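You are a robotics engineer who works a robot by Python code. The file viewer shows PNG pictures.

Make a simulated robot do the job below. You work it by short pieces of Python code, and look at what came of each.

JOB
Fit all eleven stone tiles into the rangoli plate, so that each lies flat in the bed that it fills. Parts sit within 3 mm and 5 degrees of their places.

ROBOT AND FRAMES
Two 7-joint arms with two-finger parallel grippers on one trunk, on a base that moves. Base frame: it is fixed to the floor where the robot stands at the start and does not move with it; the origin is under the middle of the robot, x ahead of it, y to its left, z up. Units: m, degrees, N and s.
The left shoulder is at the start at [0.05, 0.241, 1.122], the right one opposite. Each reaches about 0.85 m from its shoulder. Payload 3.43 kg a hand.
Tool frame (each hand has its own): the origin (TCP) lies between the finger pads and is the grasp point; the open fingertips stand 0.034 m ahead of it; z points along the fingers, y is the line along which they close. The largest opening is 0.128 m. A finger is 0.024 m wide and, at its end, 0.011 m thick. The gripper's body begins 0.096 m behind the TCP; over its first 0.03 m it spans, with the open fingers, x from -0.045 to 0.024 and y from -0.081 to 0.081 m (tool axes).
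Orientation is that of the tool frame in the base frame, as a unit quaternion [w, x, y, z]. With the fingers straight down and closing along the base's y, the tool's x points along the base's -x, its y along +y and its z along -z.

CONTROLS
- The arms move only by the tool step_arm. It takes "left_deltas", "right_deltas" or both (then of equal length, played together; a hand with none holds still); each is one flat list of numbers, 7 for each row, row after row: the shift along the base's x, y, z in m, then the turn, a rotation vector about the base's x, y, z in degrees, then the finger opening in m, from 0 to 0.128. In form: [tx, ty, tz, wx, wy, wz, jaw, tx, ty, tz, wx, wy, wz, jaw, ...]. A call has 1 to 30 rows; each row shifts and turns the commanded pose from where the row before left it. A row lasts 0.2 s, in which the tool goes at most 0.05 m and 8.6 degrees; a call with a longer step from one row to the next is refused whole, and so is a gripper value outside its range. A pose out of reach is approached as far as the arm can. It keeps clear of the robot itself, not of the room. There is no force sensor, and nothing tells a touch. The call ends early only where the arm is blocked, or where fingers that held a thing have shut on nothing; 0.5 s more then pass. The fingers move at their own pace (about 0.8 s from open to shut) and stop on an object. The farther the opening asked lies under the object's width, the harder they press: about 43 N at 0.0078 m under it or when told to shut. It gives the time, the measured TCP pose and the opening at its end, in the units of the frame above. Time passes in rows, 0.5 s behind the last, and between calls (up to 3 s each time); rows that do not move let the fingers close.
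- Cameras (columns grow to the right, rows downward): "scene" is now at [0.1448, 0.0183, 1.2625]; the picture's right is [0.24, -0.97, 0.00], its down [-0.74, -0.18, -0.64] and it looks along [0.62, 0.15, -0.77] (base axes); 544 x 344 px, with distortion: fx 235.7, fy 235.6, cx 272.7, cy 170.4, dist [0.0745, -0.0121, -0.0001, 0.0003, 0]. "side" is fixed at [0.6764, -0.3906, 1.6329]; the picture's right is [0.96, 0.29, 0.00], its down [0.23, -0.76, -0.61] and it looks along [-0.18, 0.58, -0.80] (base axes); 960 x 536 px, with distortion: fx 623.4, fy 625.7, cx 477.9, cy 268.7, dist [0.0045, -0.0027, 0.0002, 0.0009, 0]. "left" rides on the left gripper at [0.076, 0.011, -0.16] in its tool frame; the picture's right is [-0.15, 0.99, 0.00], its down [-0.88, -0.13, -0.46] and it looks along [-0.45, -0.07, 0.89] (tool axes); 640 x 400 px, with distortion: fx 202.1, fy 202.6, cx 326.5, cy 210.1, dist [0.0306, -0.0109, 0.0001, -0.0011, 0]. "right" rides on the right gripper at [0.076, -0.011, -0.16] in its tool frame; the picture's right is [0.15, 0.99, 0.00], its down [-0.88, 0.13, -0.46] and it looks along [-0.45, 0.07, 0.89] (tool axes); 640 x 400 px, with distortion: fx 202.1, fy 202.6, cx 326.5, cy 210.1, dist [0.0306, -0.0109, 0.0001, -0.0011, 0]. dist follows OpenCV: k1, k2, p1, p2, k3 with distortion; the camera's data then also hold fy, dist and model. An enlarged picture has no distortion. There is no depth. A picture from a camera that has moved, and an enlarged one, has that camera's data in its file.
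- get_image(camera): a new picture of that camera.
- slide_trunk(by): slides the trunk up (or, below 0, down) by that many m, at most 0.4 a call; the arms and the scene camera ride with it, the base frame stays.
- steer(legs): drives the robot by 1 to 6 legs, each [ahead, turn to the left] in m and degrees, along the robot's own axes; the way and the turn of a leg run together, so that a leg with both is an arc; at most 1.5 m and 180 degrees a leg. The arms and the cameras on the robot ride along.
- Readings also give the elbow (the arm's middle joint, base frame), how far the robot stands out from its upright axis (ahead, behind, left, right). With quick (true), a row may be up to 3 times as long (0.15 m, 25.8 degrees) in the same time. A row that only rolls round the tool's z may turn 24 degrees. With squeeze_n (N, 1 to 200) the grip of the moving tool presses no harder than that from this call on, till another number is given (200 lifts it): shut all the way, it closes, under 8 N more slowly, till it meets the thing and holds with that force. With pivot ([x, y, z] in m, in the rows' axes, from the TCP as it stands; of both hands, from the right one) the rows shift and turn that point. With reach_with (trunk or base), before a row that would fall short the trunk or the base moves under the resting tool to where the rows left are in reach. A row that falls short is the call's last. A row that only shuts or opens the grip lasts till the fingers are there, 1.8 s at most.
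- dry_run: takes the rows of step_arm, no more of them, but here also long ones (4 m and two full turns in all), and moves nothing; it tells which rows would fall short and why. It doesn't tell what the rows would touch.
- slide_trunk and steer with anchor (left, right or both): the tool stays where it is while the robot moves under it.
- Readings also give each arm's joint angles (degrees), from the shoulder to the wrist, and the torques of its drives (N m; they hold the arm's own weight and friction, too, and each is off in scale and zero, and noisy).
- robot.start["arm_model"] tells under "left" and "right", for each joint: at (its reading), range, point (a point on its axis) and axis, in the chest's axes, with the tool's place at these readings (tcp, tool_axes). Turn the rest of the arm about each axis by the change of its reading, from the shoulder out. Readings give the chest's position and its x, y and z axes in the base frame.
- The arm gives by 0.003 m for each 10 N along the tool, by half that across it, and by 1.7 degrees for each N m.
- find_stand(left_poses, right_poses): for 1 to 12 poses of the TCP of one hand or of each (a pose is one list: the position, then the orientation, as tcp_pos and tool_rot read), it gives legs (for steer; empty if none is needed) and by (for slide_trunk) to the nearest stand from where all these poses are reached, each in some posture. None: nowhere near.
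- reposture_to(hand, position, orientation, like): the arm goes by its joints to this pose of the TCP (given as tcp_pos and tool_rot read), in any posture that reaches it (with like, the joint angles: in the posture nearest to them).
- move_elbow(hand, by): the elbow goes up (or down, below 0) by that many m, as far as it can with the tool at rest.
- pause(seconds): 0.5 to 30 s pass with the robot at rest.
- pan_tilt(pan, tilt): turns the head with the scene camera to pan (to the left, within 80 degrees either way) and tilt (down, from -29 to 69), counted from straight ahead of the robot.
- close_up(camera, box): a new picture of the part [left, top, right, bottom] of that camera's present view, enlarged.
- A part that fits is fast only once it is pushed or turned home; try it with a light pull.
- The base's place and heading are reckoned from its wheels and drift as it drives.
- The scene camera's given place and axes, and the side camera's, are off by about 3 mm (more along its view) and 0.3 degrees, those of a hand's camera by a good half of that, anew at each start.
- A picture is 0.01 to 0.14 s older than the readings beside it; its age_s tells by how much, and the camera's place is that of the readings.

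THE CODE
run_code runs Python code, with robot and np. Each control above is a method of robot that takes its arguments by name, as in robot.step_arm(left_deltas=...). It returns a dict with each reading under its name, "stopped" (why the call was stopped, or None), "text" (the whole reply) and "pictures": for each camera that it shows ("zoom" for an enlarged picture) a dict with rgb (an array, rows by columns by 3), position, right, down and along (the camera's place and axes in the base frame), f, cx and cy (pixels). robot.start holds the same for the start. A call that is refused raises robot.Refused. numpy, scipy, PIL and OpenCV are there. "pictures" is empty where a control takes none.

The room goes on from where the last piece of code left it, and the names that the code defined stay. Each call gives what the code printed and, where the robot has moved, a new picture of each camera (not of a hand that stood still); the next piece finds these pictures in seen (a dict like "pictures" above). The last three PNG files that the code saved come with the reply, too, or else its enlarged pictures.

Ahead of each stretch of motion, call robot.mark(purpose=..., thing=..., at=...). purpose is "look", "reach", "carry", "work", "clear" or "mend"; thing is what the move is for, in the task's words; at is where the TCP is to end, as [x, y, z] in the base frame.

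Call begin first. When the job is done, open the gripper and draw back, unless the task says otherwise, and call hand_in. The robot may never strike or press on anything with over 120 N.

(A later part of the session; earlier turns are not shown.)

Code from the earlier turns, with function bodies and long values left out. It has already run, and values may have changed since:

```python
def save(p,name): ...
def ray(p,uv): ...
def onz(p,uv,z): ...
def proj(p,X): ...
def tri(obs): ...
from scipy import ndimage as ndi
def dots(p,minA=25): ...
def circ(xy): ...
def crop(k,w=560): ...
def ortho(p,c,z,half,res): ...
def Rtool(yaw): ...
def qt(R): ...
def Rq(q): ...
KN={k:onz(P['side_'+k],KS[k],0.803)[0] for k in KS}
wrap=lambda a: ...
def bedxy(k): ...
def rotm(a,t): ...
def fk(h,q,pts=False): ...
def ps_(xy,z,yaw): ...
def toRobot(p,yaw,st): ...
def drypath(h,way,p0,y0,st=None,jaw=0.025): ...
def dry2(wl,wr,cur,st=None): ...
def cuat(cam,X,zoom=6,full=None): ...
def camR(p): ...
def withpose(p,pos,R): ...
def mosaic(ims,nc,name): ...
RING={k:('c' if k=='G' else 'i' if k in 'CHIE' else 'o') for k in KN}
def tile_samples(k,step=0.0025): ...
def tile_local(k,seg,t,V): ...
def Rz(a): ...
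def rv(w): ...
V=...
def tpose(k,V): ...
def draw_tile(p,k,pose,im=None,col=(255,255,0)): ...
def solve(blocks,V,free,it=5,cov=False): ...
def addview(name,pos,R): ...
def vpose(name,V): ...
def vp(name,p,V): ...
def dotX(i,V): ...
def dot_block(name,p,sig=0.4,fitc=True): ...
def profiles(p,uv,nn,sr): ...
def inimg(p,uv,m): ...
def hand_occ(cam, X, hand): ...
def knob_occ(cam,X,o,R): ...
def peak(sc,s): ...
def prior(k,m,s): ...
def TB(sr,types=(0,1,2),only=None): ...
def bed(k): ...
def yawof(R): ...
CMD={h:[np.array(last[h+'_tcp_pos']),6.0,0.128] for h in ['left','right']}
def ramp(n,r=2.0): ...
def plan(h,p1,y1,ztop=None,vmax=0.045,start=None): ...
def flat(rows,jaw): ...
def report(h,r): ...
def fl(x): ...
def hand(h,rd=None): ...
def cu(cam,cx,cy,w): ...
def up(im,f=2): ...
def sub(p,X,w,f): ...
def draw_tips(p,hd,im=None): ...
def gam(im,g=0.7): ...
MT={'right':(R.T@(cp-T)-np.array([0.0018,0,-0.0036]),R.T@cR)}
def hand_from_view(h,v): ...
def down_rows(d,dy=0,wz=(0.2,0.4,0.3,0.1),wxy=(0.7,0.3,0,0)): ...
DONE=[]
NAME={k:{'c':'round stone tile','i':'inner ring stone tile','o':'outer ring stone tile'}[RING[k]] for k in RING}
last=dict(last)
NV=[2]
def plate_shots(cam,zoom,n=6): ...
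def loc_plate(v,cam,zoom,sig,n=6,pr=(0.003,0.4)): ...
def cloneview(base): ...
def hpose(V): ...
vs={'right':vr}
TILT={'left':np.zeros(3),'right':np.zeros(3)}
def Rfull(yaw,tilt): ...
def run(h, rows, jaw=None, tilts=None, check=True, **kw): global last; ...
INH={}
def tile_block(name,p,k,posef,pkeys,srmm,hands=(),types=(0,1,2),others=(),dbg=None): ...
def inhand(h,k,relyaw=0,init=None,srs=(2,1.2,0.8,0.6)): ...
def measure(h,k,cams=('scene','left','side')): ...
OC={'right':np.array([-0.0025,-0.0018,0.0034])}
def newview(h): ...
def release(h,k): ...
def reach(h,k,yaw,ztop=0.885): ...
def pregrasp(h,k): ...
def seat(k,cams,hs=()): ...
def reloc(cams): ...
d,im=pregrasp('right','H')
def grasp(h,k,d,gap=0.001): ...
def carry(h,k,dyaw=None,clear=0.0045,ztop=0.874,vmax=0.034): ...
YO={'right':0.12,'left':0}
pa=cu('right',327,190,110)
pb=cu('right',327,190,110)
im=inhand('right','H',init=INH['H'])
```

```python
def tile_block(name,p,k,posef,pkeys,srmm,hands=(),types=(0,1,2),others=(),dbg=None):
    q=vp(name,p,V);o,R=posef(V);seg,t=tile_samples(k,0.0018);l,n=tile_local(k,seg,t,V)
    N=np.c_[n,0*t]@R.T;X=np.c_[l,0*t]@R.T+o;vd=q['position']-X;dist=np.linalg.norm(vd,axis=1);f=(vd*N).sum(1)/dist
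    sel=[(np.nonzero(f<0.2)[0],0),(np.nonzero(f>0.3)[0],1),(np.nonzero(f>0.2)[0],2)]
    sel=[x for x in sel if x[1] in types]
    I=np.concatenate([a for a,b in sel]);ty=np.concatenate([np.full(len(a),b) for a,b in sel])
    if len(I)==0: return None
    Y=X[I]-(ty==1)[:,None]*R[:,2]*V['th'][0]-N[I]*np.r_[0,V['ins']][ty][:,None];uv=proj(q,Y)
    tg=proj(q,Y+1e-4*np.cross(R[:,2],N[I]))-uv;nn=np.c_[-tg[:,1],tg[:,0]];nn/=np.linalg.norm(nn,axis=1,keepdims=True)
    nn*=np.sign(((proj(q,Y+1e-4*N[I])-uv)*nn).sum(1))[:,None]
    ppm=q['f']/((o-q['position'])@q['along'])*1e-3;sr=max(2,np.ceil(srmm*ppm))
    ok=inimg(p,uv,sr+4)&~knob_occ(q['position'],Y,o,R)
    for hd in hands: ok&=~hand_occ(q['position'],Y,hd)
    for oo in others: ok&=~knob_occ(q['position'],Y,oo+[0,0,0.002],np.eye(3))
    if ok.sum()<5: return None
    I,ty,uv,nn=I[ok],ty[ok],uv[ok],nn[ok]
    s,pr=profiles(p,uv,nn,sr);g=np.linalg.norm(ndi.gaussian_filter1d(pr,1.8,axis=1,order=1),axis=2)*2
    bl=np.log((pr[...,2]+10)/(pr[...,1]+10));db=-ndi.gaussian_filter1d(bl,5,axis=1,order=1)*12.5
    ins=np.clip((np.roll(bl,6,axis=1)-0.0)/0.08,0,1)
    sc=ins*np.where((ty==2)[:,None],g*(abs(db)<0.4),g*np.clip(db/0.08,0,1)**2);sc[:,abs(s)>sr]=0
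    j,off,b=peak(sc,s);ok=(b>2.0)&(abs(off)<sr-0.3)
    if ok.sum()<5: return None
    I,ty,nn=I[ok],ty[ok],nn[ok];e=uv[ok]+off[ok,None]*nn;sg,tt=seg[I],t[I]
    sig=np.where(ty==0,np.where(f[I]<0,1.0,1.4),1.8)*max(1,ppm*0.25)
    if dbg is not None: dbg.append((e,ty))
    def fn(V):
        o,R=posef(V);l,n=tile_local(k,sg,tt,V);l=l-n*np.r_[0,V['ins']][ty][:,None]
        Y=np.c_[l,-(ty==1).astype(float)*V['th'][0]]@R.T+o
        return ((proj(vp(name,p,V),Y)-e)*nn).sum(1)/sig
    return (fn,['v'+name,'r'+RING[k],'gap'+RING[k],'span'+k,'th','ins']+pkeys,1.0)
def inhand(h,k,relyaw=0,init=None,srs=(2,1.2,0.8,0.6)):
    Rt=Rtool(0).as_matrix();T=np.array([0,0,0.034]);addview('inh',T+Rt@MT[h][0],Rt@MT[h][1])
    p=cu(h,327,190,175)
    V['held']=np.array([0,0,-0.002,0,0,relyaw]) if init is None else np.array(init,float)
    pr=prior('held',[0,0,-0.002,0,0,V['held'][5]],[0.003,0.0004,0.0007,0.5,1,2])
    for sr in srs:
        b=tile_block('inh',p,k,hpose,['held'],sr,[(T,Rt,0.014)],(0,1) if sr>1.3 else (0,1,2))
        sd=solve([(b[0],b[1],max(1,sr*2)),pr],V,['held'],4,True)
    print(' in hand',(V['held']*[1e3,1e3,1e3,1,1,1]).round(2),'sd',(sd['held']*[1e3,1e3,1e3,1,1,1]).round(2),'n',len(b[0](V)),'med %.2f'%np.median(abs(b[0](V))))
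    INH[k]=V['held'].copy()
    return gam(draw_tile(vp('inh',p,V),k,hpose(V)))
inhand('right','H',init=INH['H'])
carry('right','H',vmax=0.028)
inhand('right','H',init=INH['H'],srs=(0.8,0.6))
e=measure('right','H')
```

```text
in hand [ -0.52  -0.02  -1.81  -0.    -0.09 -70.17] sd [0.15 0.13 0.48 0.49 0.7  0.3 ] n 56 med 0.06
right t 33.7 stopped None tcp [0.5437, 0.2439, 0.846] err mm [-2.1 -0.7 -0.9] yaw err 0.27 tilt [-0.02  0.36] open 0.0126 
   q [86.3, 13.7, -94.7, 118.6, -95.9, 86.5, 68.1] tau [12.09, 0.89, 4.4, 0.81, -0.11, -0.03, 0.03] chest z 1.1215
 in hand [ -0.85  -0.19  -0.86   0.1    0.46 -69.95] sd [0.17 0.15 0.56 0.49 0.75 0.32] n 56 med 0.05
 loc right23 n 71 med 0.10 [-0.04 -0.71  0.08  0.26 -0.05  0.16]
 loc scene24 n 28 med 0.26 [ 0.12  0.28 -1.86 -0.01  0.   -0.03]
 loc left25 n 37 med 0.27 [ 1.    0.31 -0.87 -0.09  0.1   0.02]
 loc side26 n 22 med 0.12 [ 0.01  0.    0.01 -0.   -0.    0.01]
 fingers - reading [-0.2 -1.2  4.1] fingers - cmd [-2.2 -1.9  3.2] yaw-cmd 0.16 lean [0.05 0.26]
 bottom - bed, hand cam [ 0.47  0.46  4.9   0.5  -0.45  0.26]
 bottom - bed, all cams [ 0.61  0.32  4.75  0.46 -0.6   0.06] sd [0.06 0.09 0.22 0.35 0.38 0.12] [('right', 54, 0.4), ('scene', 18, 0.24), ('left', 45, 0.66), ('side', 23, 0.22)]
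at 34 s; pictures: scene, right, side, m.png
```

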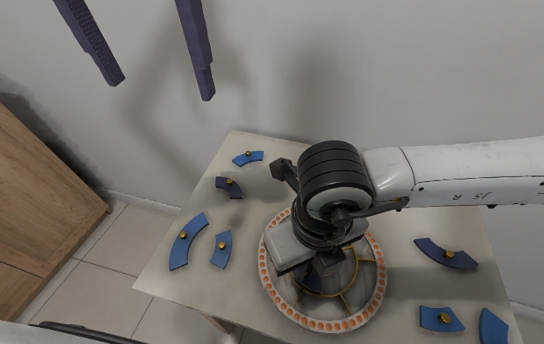

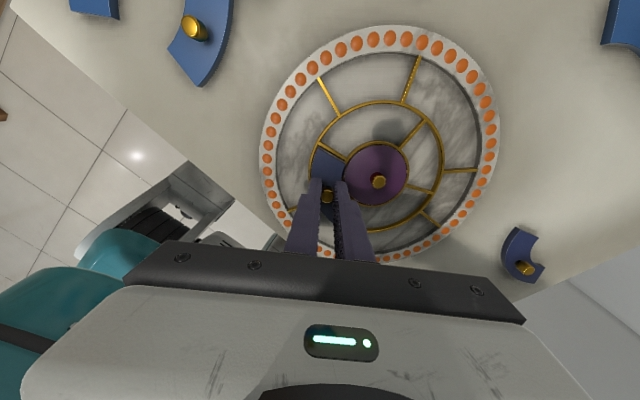

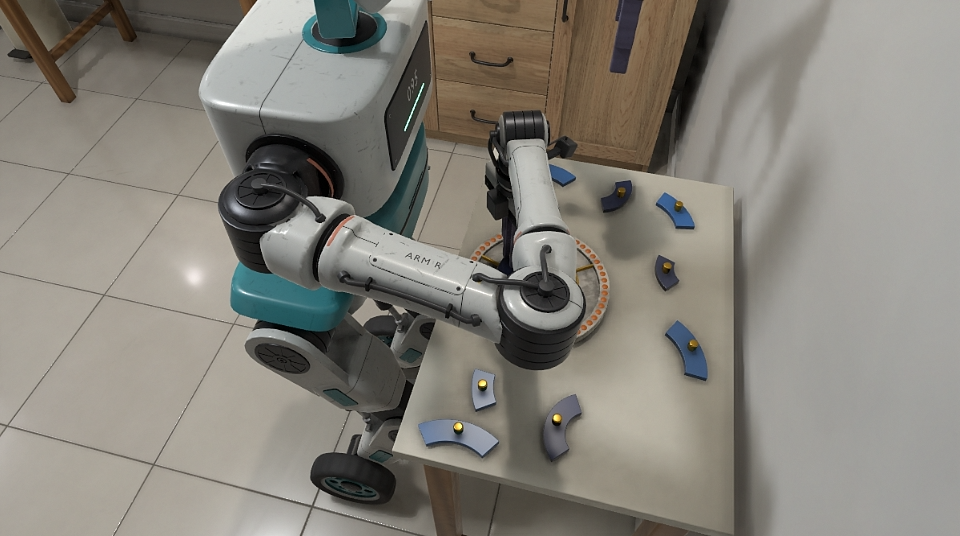

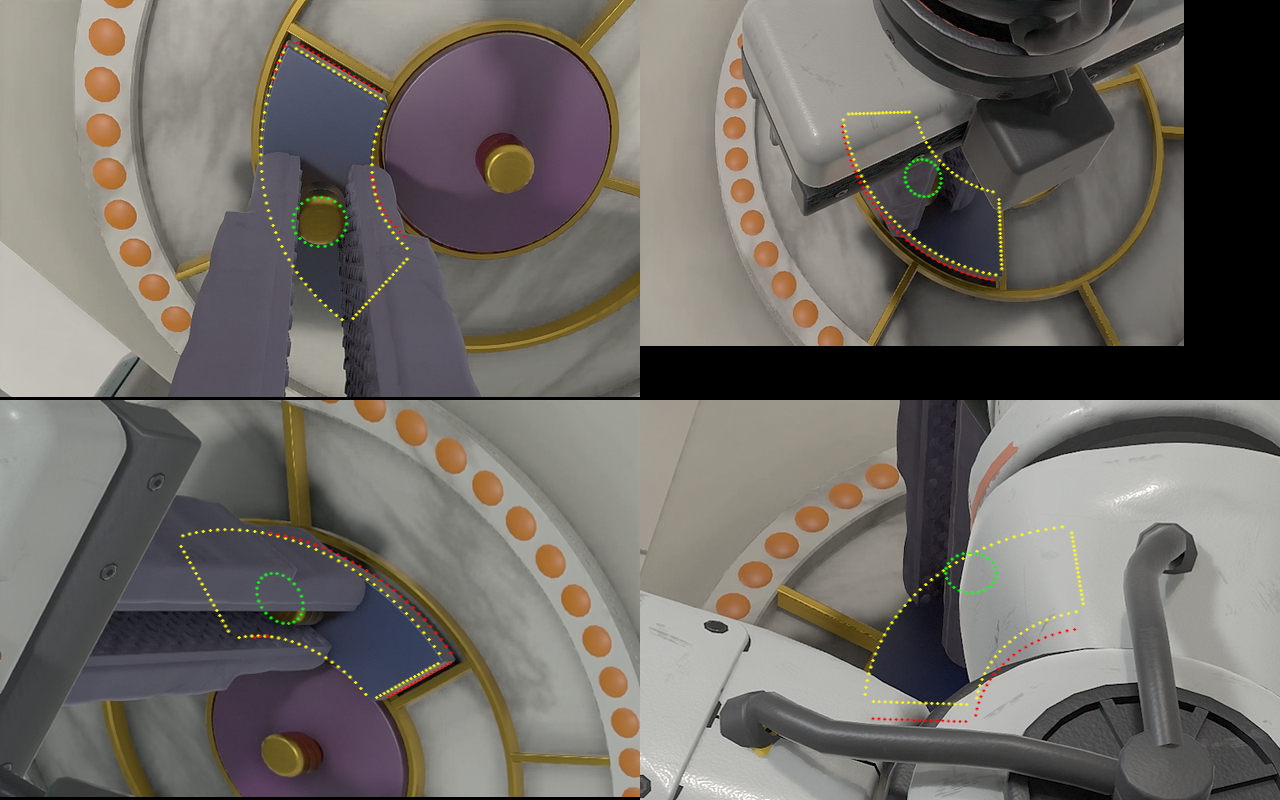

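```python
def lower(h,k,e):
    T0=hand_from_view(h,vs[h])[0]
    d=-np.array([e[0],e[1],e[2]+6.5])*1e-3
    run(h,down_rows(d,-e[5],(0.12,0.3,0.38,0.2),(1,0,0,0)),0)
    v=newview(h);loc_plate(v,h,3,0.7);T1=hand_from_view(h,v)[0]
    rest=np.array(e[:3])+(T1-T0)*1e3;print(' bottom - bed now',rest.round(2))
    save(gam(cu(h,327,190,150)['rgb']),'s.png');return rest
rest=lower('right','H',[0.55,0.38,4.6,0,0,0.1])
```

```text
right t 34.7 stopped None tcp [0.5442, 0.2418, 0.8367] err mm [-1.  -2.4  0.9] yaw err 0.01 tilt [0.11 0.04] open 0.0126 
   q [85.4, 13.3, -95.9, 118.3, -97.3, 86.1, 68.7] tau [11.86, -0.29, 3.96, 0.99, 0.02, -0.03, 0.01] chest z 1.1215
 loc right27 n 66 med 0.08 [-0.29  0.14  1.36 -0.02 -0.13 -0.13]
 bottom - bed now [-0.31  0.31 -4.99]
at 35 s; pictures: scene, right, side, s.png
```

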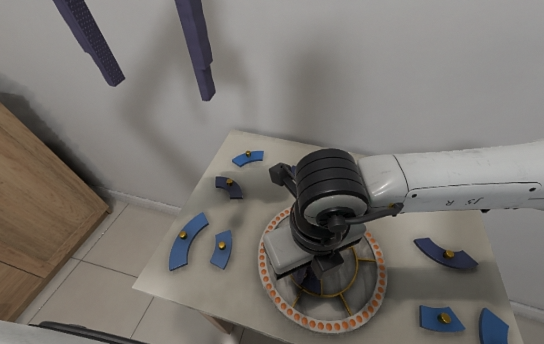

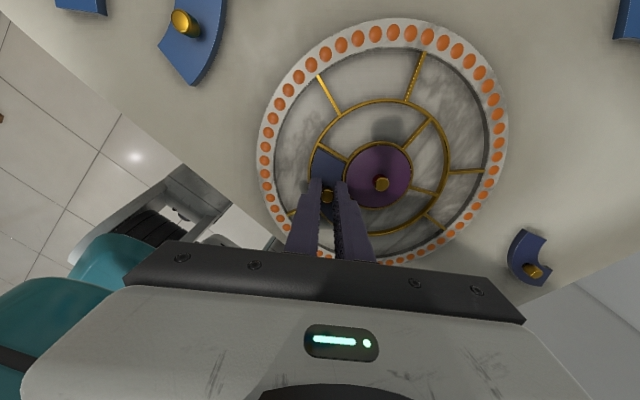

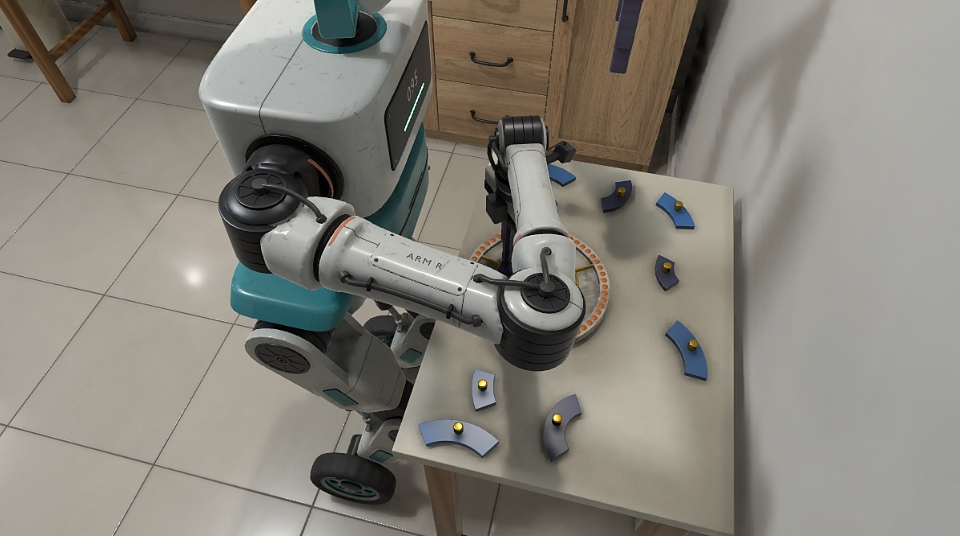

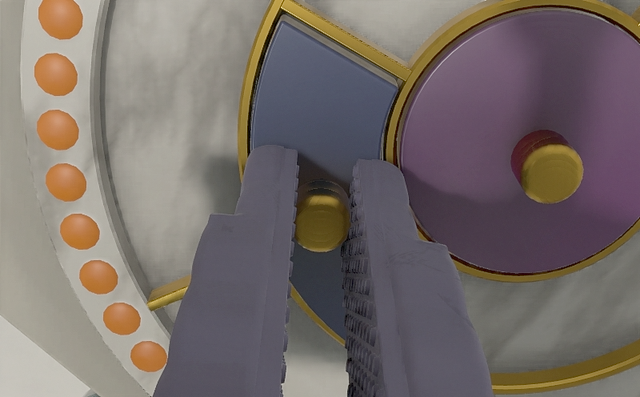

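```python
release('right','H');reach('right','I',CMD['right'][1],0.878)
d,im=pregrasp('right','I')
reloc(['scene','left','side']);mosaic([im]+seat('H',['scene','left','side']),2,'m.png')
```

```text
right t 35.5 stopped None tcp [0.5441, 0.2419, 0.8367] err mm [-1.1 -2.3  0.9] yaw err 0.01 tilt [0.11 0.04] open 0.024 
   q [85.4, 13.3, -95.9, 118.3, -97.3, 86.1, 68.7] tau [12.45, -0.26, 4.67, 1.14, 0.03, 0.04, 0.02] chest z 1.1215
right t 38.4 stopped None tcp [0.6763, -0.0075, 0.8488] err mm [-2.3 -2.5  0.4] yaw err 0.01 tilt [0. 0.] open 0.024 
   q [86.5, 60.2, -92.8, 116.7, -94.2, 85.5, 19.9] tau [10.99, -0.17, 4.6, 0.17, 0.0, -0.06, 0.13] chest z 1.1215
 view {'I': (92, 0.21), 'J': (87, 0.19)} dots [(8, 0.14), (18, 0.09), (15, 0.13), (8, 0.1)] sdz 0.15
 fingers - cmd [-3.  -1.   4.1] lean [0.12 0.11] tile - tips [  0.4  -0.9 -26.7]
 loc scene29 n 46 med 0.13 [-0.    0.11 -0.63 -0.02  0.02  0.02]
 loc left30 n 54 med 0.17 [-0.78 -0.12  0.49  0.05 -0.08 -0.02]
 loc side31 n 38 med 0.10 [-0.03  0.03  0.02 -0.    0.   -0.01]
 seat H top - bed [-0.15 -0.36  2.27  0.57  0.36 -0.49] sd [0.04 0.05 0.08 0.2  0.38 0.1 ] [('scene', 120, 0.43), ('left', 92, 0.48), ('side', 106, 0.67)]
at 38 s; pictures: scene, right, side, m.png
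```

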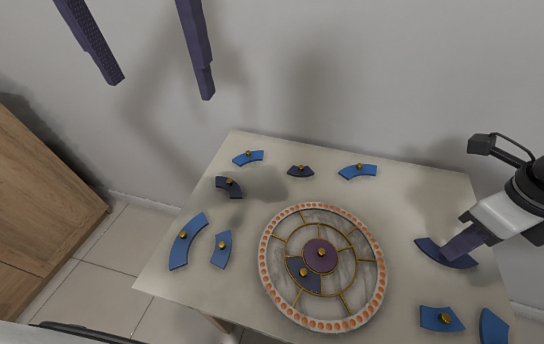

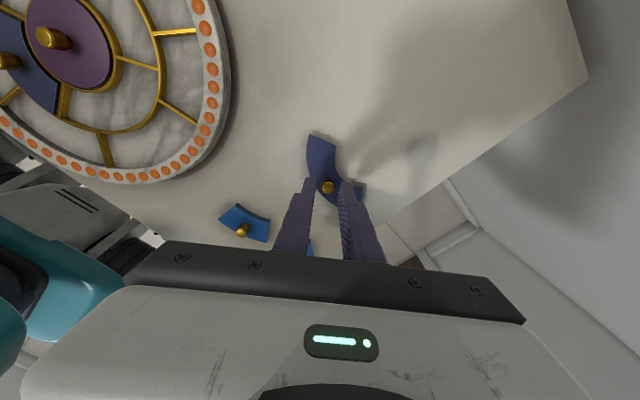

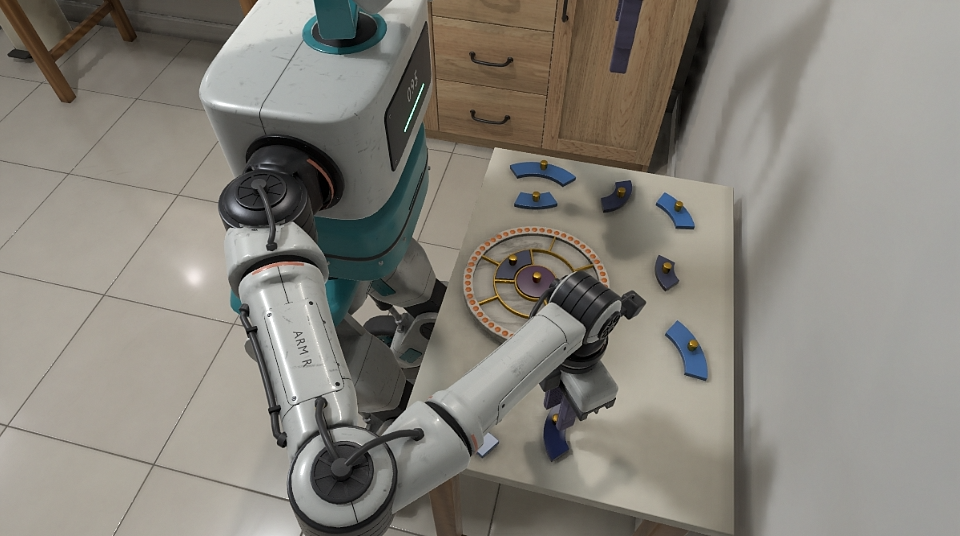

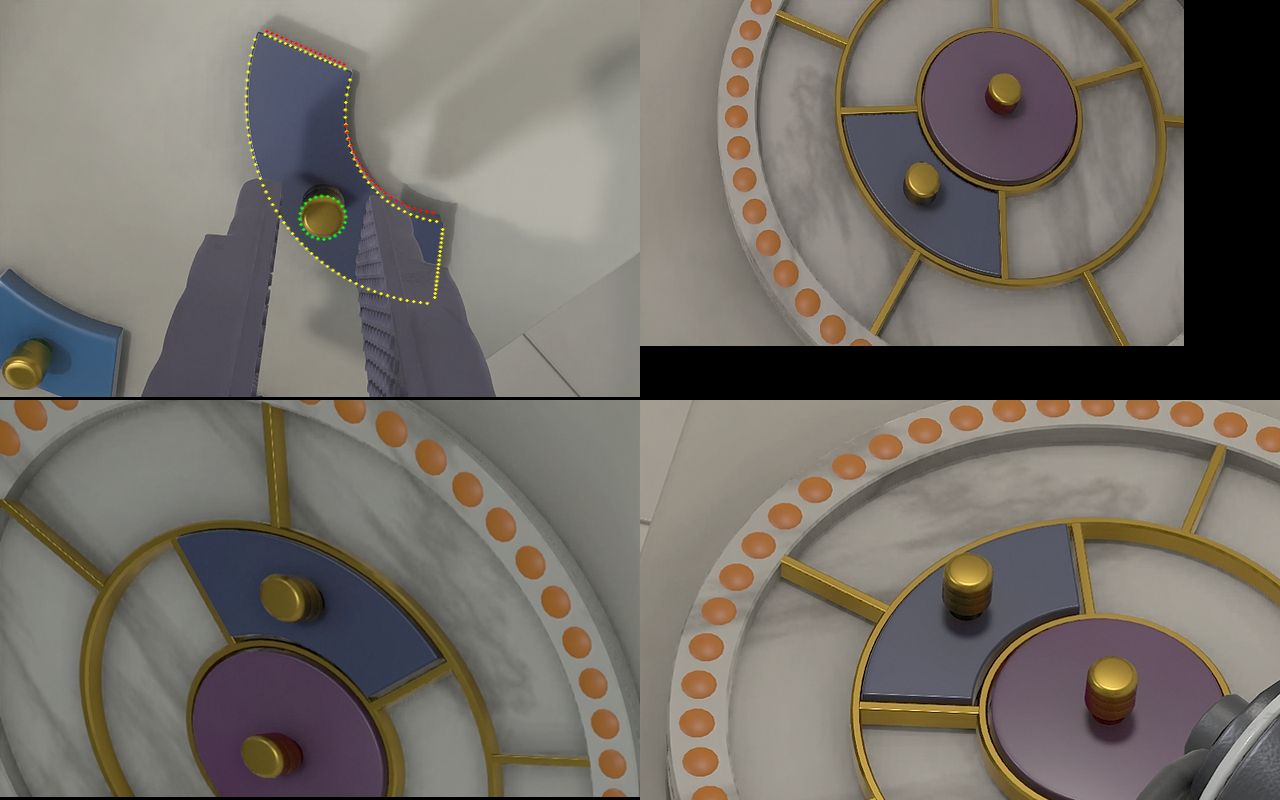

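```python
def pick_carry(h,k,d,dyaw=None,cams=('scene','left','side'),gap=0.0014):
    save(grasp(h,k,d,gap),'g.png')
    assert 0.0115<last[h+'_opening']<0.0145 and abs(INH[k][0])<0.003
    carry(h,k,dyaw,vmax=0.028)
    inhand(h,k,init=INH[k],srs=(0.8,0.6))
    return measure(h,k,cams)
e=pick_carry('right','I',d)
```

```text
right t 40.6 stopped None tcp [0.6771, -0.0082, 0.8237] err mm [-1.9 -2.4  0.5] yaw err 0.01 tilt [0.11 0.04] open 0.0131 
   q [83.5, 60.0, -94.2, 115.9, -97.4, 82.6, 19.8] tau [10.67, 0.98, 4.59, 0.52, -0.04, 0.0, 0.02] chest z 1.1215
 in hand [ -0.67  -0.04  -1.18   0.06  -0.79 -48.71] sd [0.1  0.07 0.3  0.43 0.58 0.13] n 83 med 0.15
right t 44.0 stopped None tcp [0.5726, 0.1706, 0.8462] err mm [-2.  -1.6 -0.7] yaw err 0.04 tilt [-0.1   0.06] open 0.013 
   q [86.6, 29.0, -94.7, 125.1, -96.1, 86.3, -15.9] tau [11.07, 1.04, 4.14, 0.44, -0.01, -0.07, 0.03] chest z 1.1217
 in hand [ -0.28   0.21  -1.51   0.1    0.02 -48.61] sd [0.11 0.07 0.31 0.42 0.58 0.13] n 86 med 0.17
 loc right32 n 68 med 0.08 [-0.21  0.18  0.31  0.21 -0.02 -0.13]
 loc scene33 n 30 med 0.13 [ 0.12  0.29  0.29 -0.03  0.01  0.01]
 loc left34 n 44 med 0.14 [-0.31  0.16  0.14 -0.   -0.03  0.01]
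 loc side35 n 32 med 0.16 [-0.    0.01  0.01  0.    0.   -0.  ]
 fingers - reading [-0.8  0.5  4.2] fingers - cmd [-2.8 -1.1  3.5] yaw-cmd -0.13 lean [0.02 0.21]
 bottom - bed, hand cam [ 0.14  0.61  4.59  0.27 -0.1  -0.15]
 bottom - bed, all cams [ 0.23  0.49  4.31 -0.46 -0.12 -0.03] sd [0.05 0.06 0.1  0.29 0.17 0.09] [('right', 88, 0.24), ('scene', 59, 0.13), ('left', 167, 0.23)]
at 44 s; pictures: scene, right, side, g.png, m.png
```

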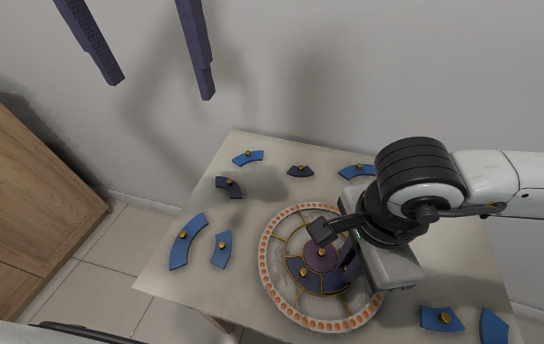

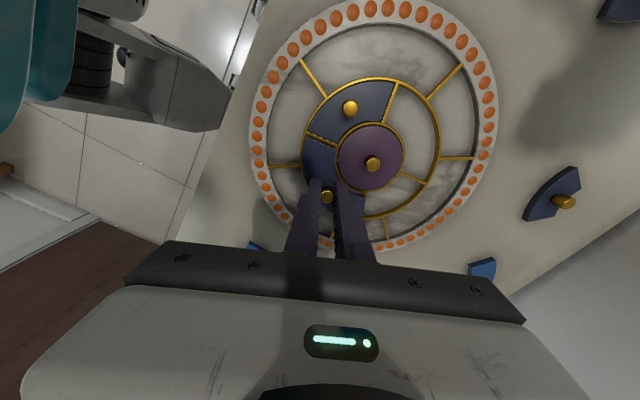

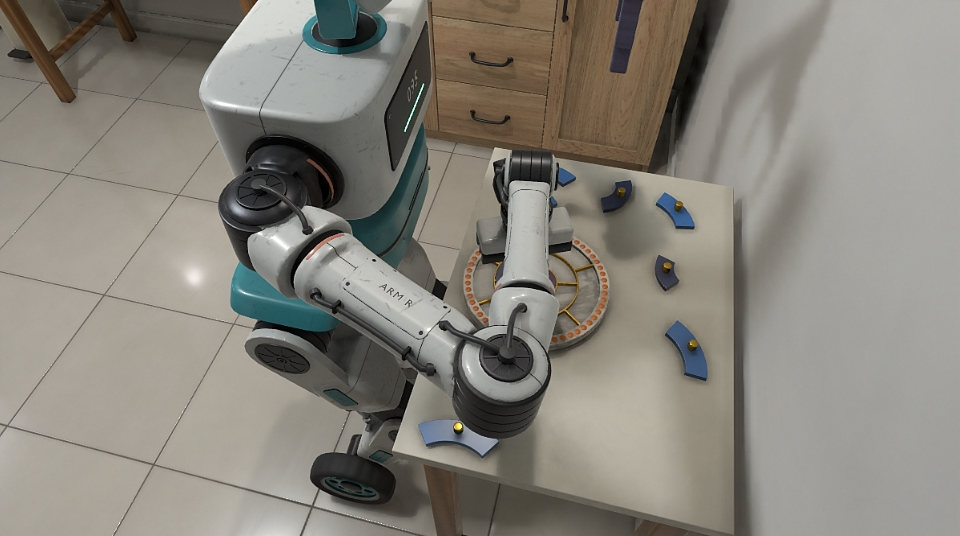

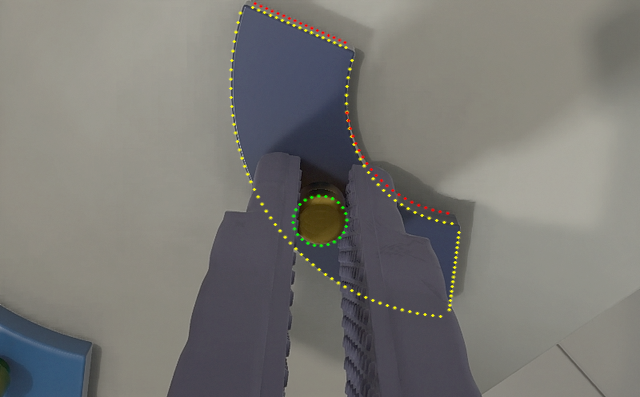

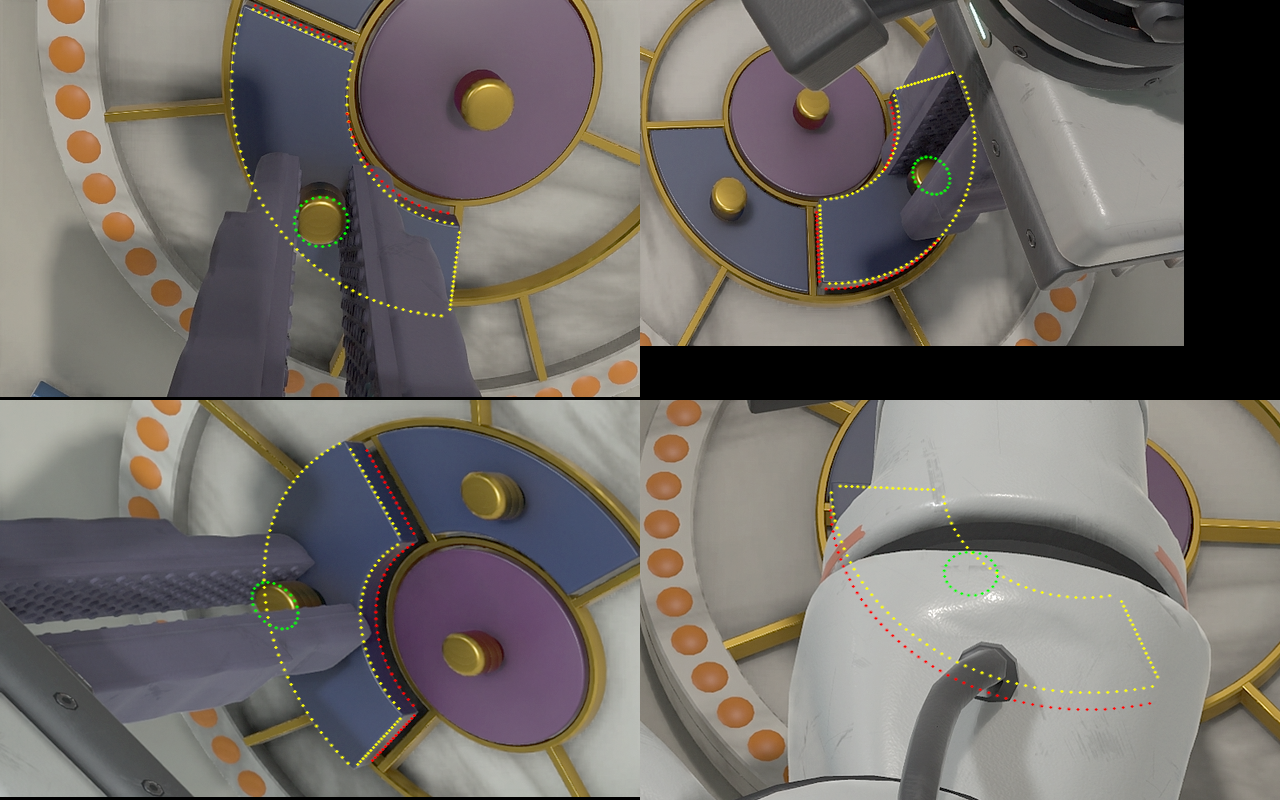

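```python
def put_next(h,k,e,k2,yaw,cams=('scene','left','side')):
    rest=lower(h,k,e);assert rest[2]<-4.3
    release(h,k);reach(h,k2,yaw,0.878)
    d,im=pregrasp(h,k2)
    reloc(cams);mosaic([im]+seat(k,cams),2,'m.png');return d
d=put_next('right','I',e,'F',3)
```

```text
right t 45.1 stopped None tcp [0.5731, 0.1695, 0.8351] err mm [-1.3 -2.2 -1. ] yaw err -0.14 tilt [-0.1   0.06] open 0.013 
   q [85.4, 29.2, -95.9, 124.9, -98.0, 85.5, -16.0] tau [11.71, 0.5, 4.64, 0.94, 0.07, -0.02, 0.04] chest z 1.1217
 loc right36 n 53 med 0.12 [ 0.23 -0.27 -0.24  0.19 -0.   -0.18]
 bottom - bed now [ 0.34 -0.56 -7.03]
right t 46.0 stopped None tcp [0.5731, 0.1695, 0.8351] err mm [-1.3 -2.2 -1. ] yaw err -0.14 tilt [-0.04  0.16] open 0.0239 
   q [85.4, 29.2, -95.9, 124.9, -98.0, 85.5, -16.1] tau [11.73, -0.02, 4.38, 1.09, 0.07, 0.03, 0.06] chest z 1.1217
right t 49.2 stopped None tcp [0.8503, 0.1739, 0.8485] err mm [-0.6 -1.3  0.1] yaw err 0.21 tilt [-0.01  0.23] open 0.0239 
   q [86.6, 12.1, -91.0, 54.1, -91.6, 86.5, -135.2] tau [17.13, 0.86, 4.15, 0.32, 0.01, -0.04, 0.05] chest z 1.1217
 view {'D': (193, 0.1), 'E': (116, 0.27), 'F': (108, 0.16)} dots [(7, 0.09)] sdz 0.11
 fingers - cmd [-2.7 -1.3  3.7] lean [0.03 0.21] tile - tips [  0.2  -0.6 -26.3]
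 loc scene38 n 46 med 0.13 [-0.07  0.04 -0.23 -0.01 -0.01 -0.02]
 loc left39 n 54 med 0.25 [ 0.69 -0.86  1.18  0.11  0.05  0.01]
 loc side40 n 20 med 0.12 [-0.   -0.02  0.01 -0.   -0.    0.  ]
 seat I top - bed [ 0.52 -0.4   1.75 -0.47 -0.49  0.12] sd [0.07 0.07 0.11 0.28 0.18 0.1 ] [('scene', 125, 0.35), ('left', 138, 0.15)]
at 49 s; pictures: scene, right, side, s.png, m.png
```

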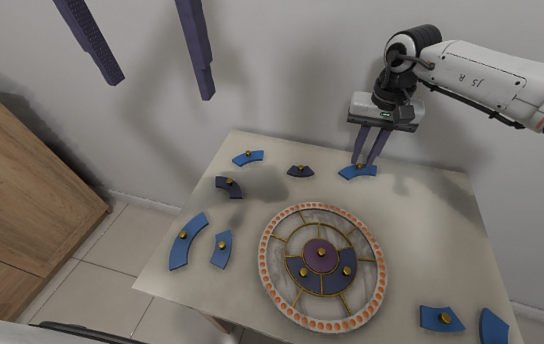

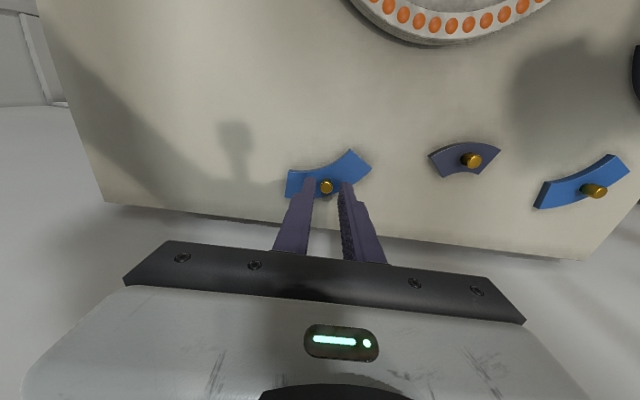

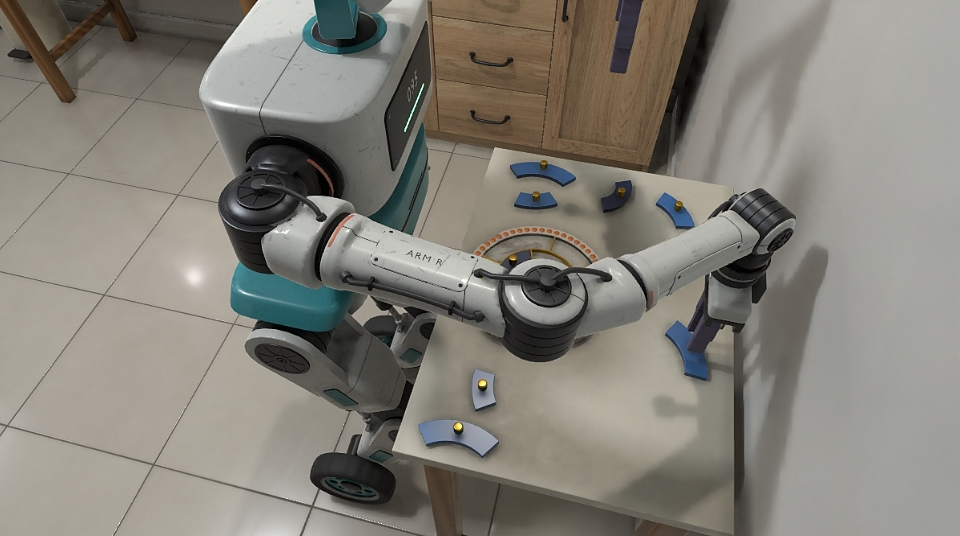

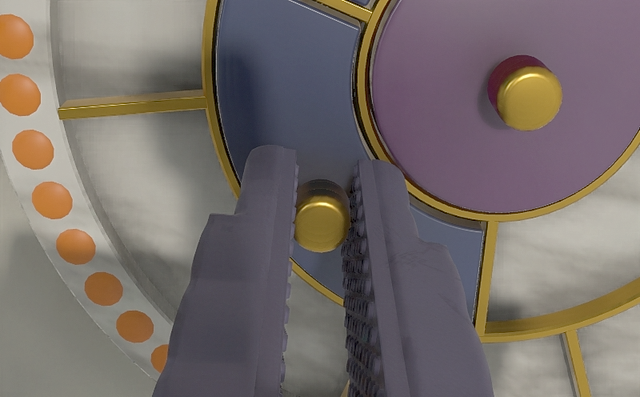

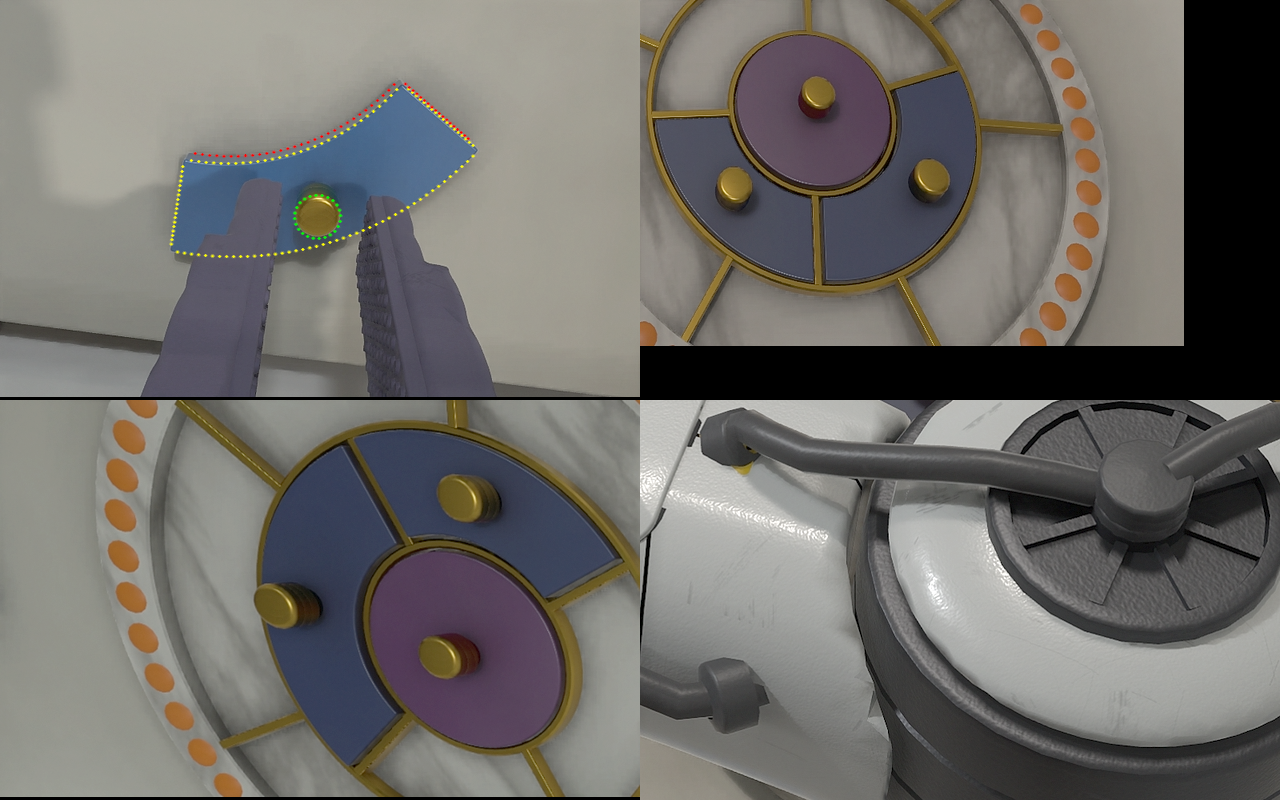

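```python
OC['right']=np.array([-0.0025,-0.0014,0.0035])
e=pick_carry('right','F',d)
```

```text
right t 51.5 stopped None tcp [0.8474, 0.1733, 0.8232] err mm [-3.6 -1.2 -0.3] yaw err 0.21 tilt [-0.01  0.23] open 0.0129 
   q [84.3, 12.0, -91.8, 53.6, -92.5, 84.1, -135.5] tau [18.25, 0.08, 3.61, 0.01, 0.02, 0.04, -0.02] chest z 1.1217
 in hand [ 1.07 -0.04 -1.14  0.36 -0.37 27.3 ] sd [0.09 0.07 0.24 0.36 0.6  0.16] n 116 med 0.19
right t 56.4 stopped None tcp [0.5651, 0.1349, 0.8473] err mm [-2.5 -2.8  0.5] yaw err 0.09 tilt [ 0.04 -0.11] open 0.0129 
   q [86.7, 36.4, -94.9, 130.9, -96.5, 86.7, 54.8] tau [11.46, 1.43, 3.97, 0.47, -0.01, -0.09, 0.04] chest z 1.1197
 in hand [ 0.47  0.19 -0.13 -0.77  0.5  27.18] sd [0.1  0.07 0.23 0.35 0.56 0.16] n 112 med 0.26
 loc right41 n 36 med 0.21 [-1.16 -1.92  0.13  0.   -0.11  0.11]
 loc scene42 n 35 med 0.14 [-0.01 -0.05 -1.51  0.   -0.01 -0.  ]
 loc left43 n 42 med 0.15 [-0.81  0.1  -0.92 -0.03 -0.06  0.01]
 loc side44 n 38 med 0.18 [-0.02  0.05  0.    0.   -0.    0.  ]
 fingers - reading [-0.7 -0.6  3.1] fingers - cmd [-3.2 -3.4  3.5] yaw-cmd 0.11 lean [0.11 0.  ]
 bottom - bed, hand cam [-0.09 -1.61  5.92  0.9   0.1  -0.14]
 bottom - bed, all cams [-0.26 -1.66  5.14 -0.07  0.07 -0.04] sd [0.04 0.06 0.09 0.23 0.16 0.1 ] [('right', 117, 0.94), ('scene', 57, 0.06), ('left', 167, 0.19), ('side', 23, 0.88)]
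at 56 s; pictures: scene, right, side, g.png, m.png
```

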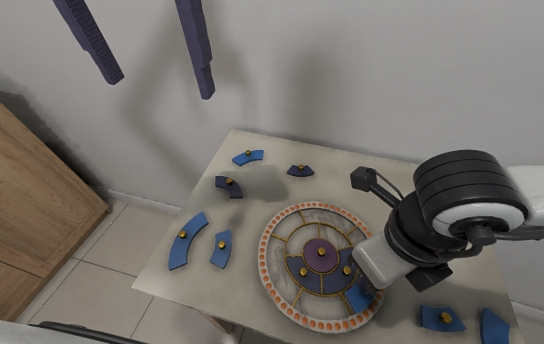

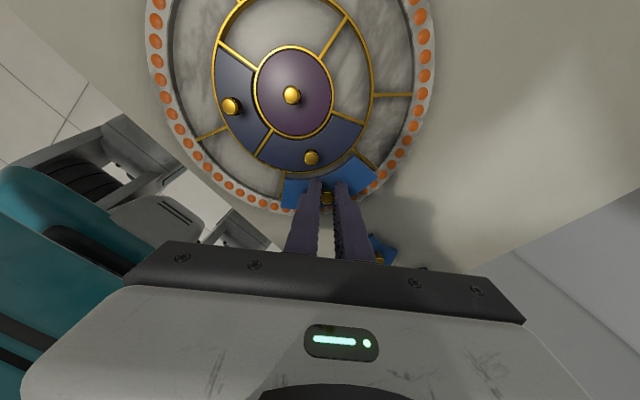

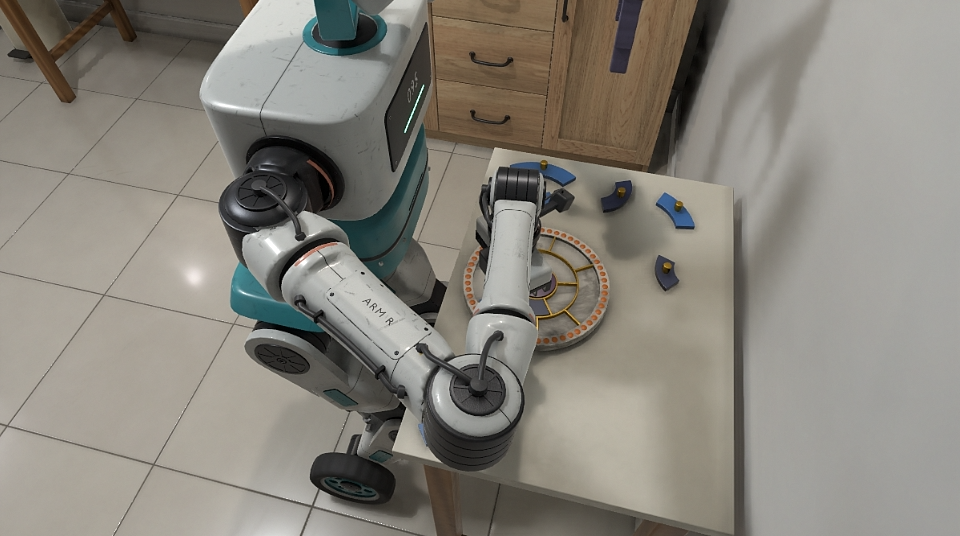

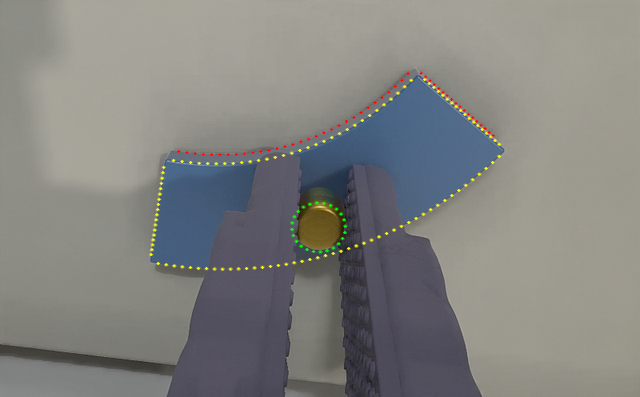

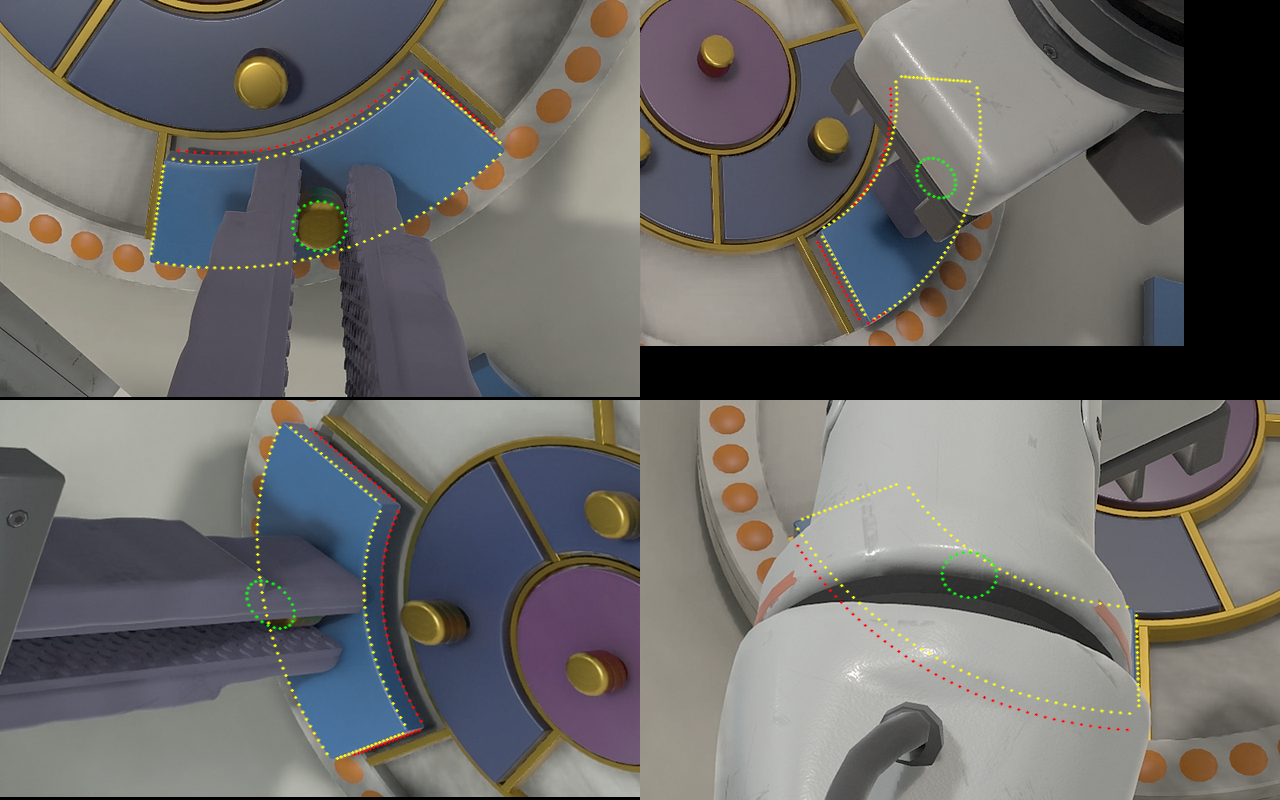

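```python
d=put_next('right','F',[-0.2,-1.6,5.2,0,0,-0.08],'J',CMD['right'][1])
```

```text
right t 57.7 stopped None tcp [0.5645, 0.1369, 0.8364] err mm [-3.3 -2.4  1.3] yaw err 0.01 tilt [ 0.15 -0.06] open 0.0129 
   q [85.4, 35.8, -95.9, 130.3, -98.5, 86.0, 54.9] tau [10.67, 0.41, 4.27, 0.82, 0.0, -0.05, 0.08] chest z 1.1197
 loc right45 n 36 med 0.13 [-1.02 -0.8   1.16 -0.04 -0.15  0.07]
 bottom - bed now [ 0.21  1.04 -5.46]
right t 58.4 stopped None tcp [0.5645, 0.1369, 0.8362] err mm [-3.3 -2.4  1.1] yaw err 0.01 tilt [ 0.15 -0.06] open 0.0239 
   q [85.3, 35.8, -95.9, 130.2, -98.6, 86.0, 54.9] tau [11.08, 0.49, 3.89, 0.99, 0.14, -0.02, 0.09] chest z 1.1197
right t 60.6 stopped None tcp [0.5604, 0.0128, 0.8478] err mm [-1.8 -2.  -0.5] yaw err 0.09 tilt [ 0.15 -0.06] open 0.0239 
   q [86.3, 65.5, -95.4, 141.3, -97.9, 85.8, 36.2] tau [8.0, 0.54, 3.21, 1.39, -0.01, -0.16, 0.02] chest z 1.1203
 view {'J': (70, 0.07), 'K': (71, 0.18)} dots [(10, 0.06), (13, 0.14)] sdz 0.16
 fingers - cmd [-3.7 -1.1  3.7] lean [ 0.08 -0.07] tile - tips [  1.2  -0.3 -26.2]
 loc scene47 n 46 med 0.15 [-0.08 -0.07  0.78  0.01 -0.01  0.  ]
 loc left48 n 54 med 0.12 [ 0.06  0.4   0.15 -0.02  0.02 -0.01]
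 loc side49 n 36 med 0.11 [-0.    0.02  0.01 -0.   -0.    0.01]
 seat F top - bed [ 0.6   0.44  1.81 -1.05  0.45  0.54] sd [0.05 0.04 0.06 0.23 0.13 0.07] [('scene', 118, 0.26), ('left', 116, 0.29), ('side', 65, 0.13)]
at 61 s; pictures: scene, right, side, s.png, m.png
```

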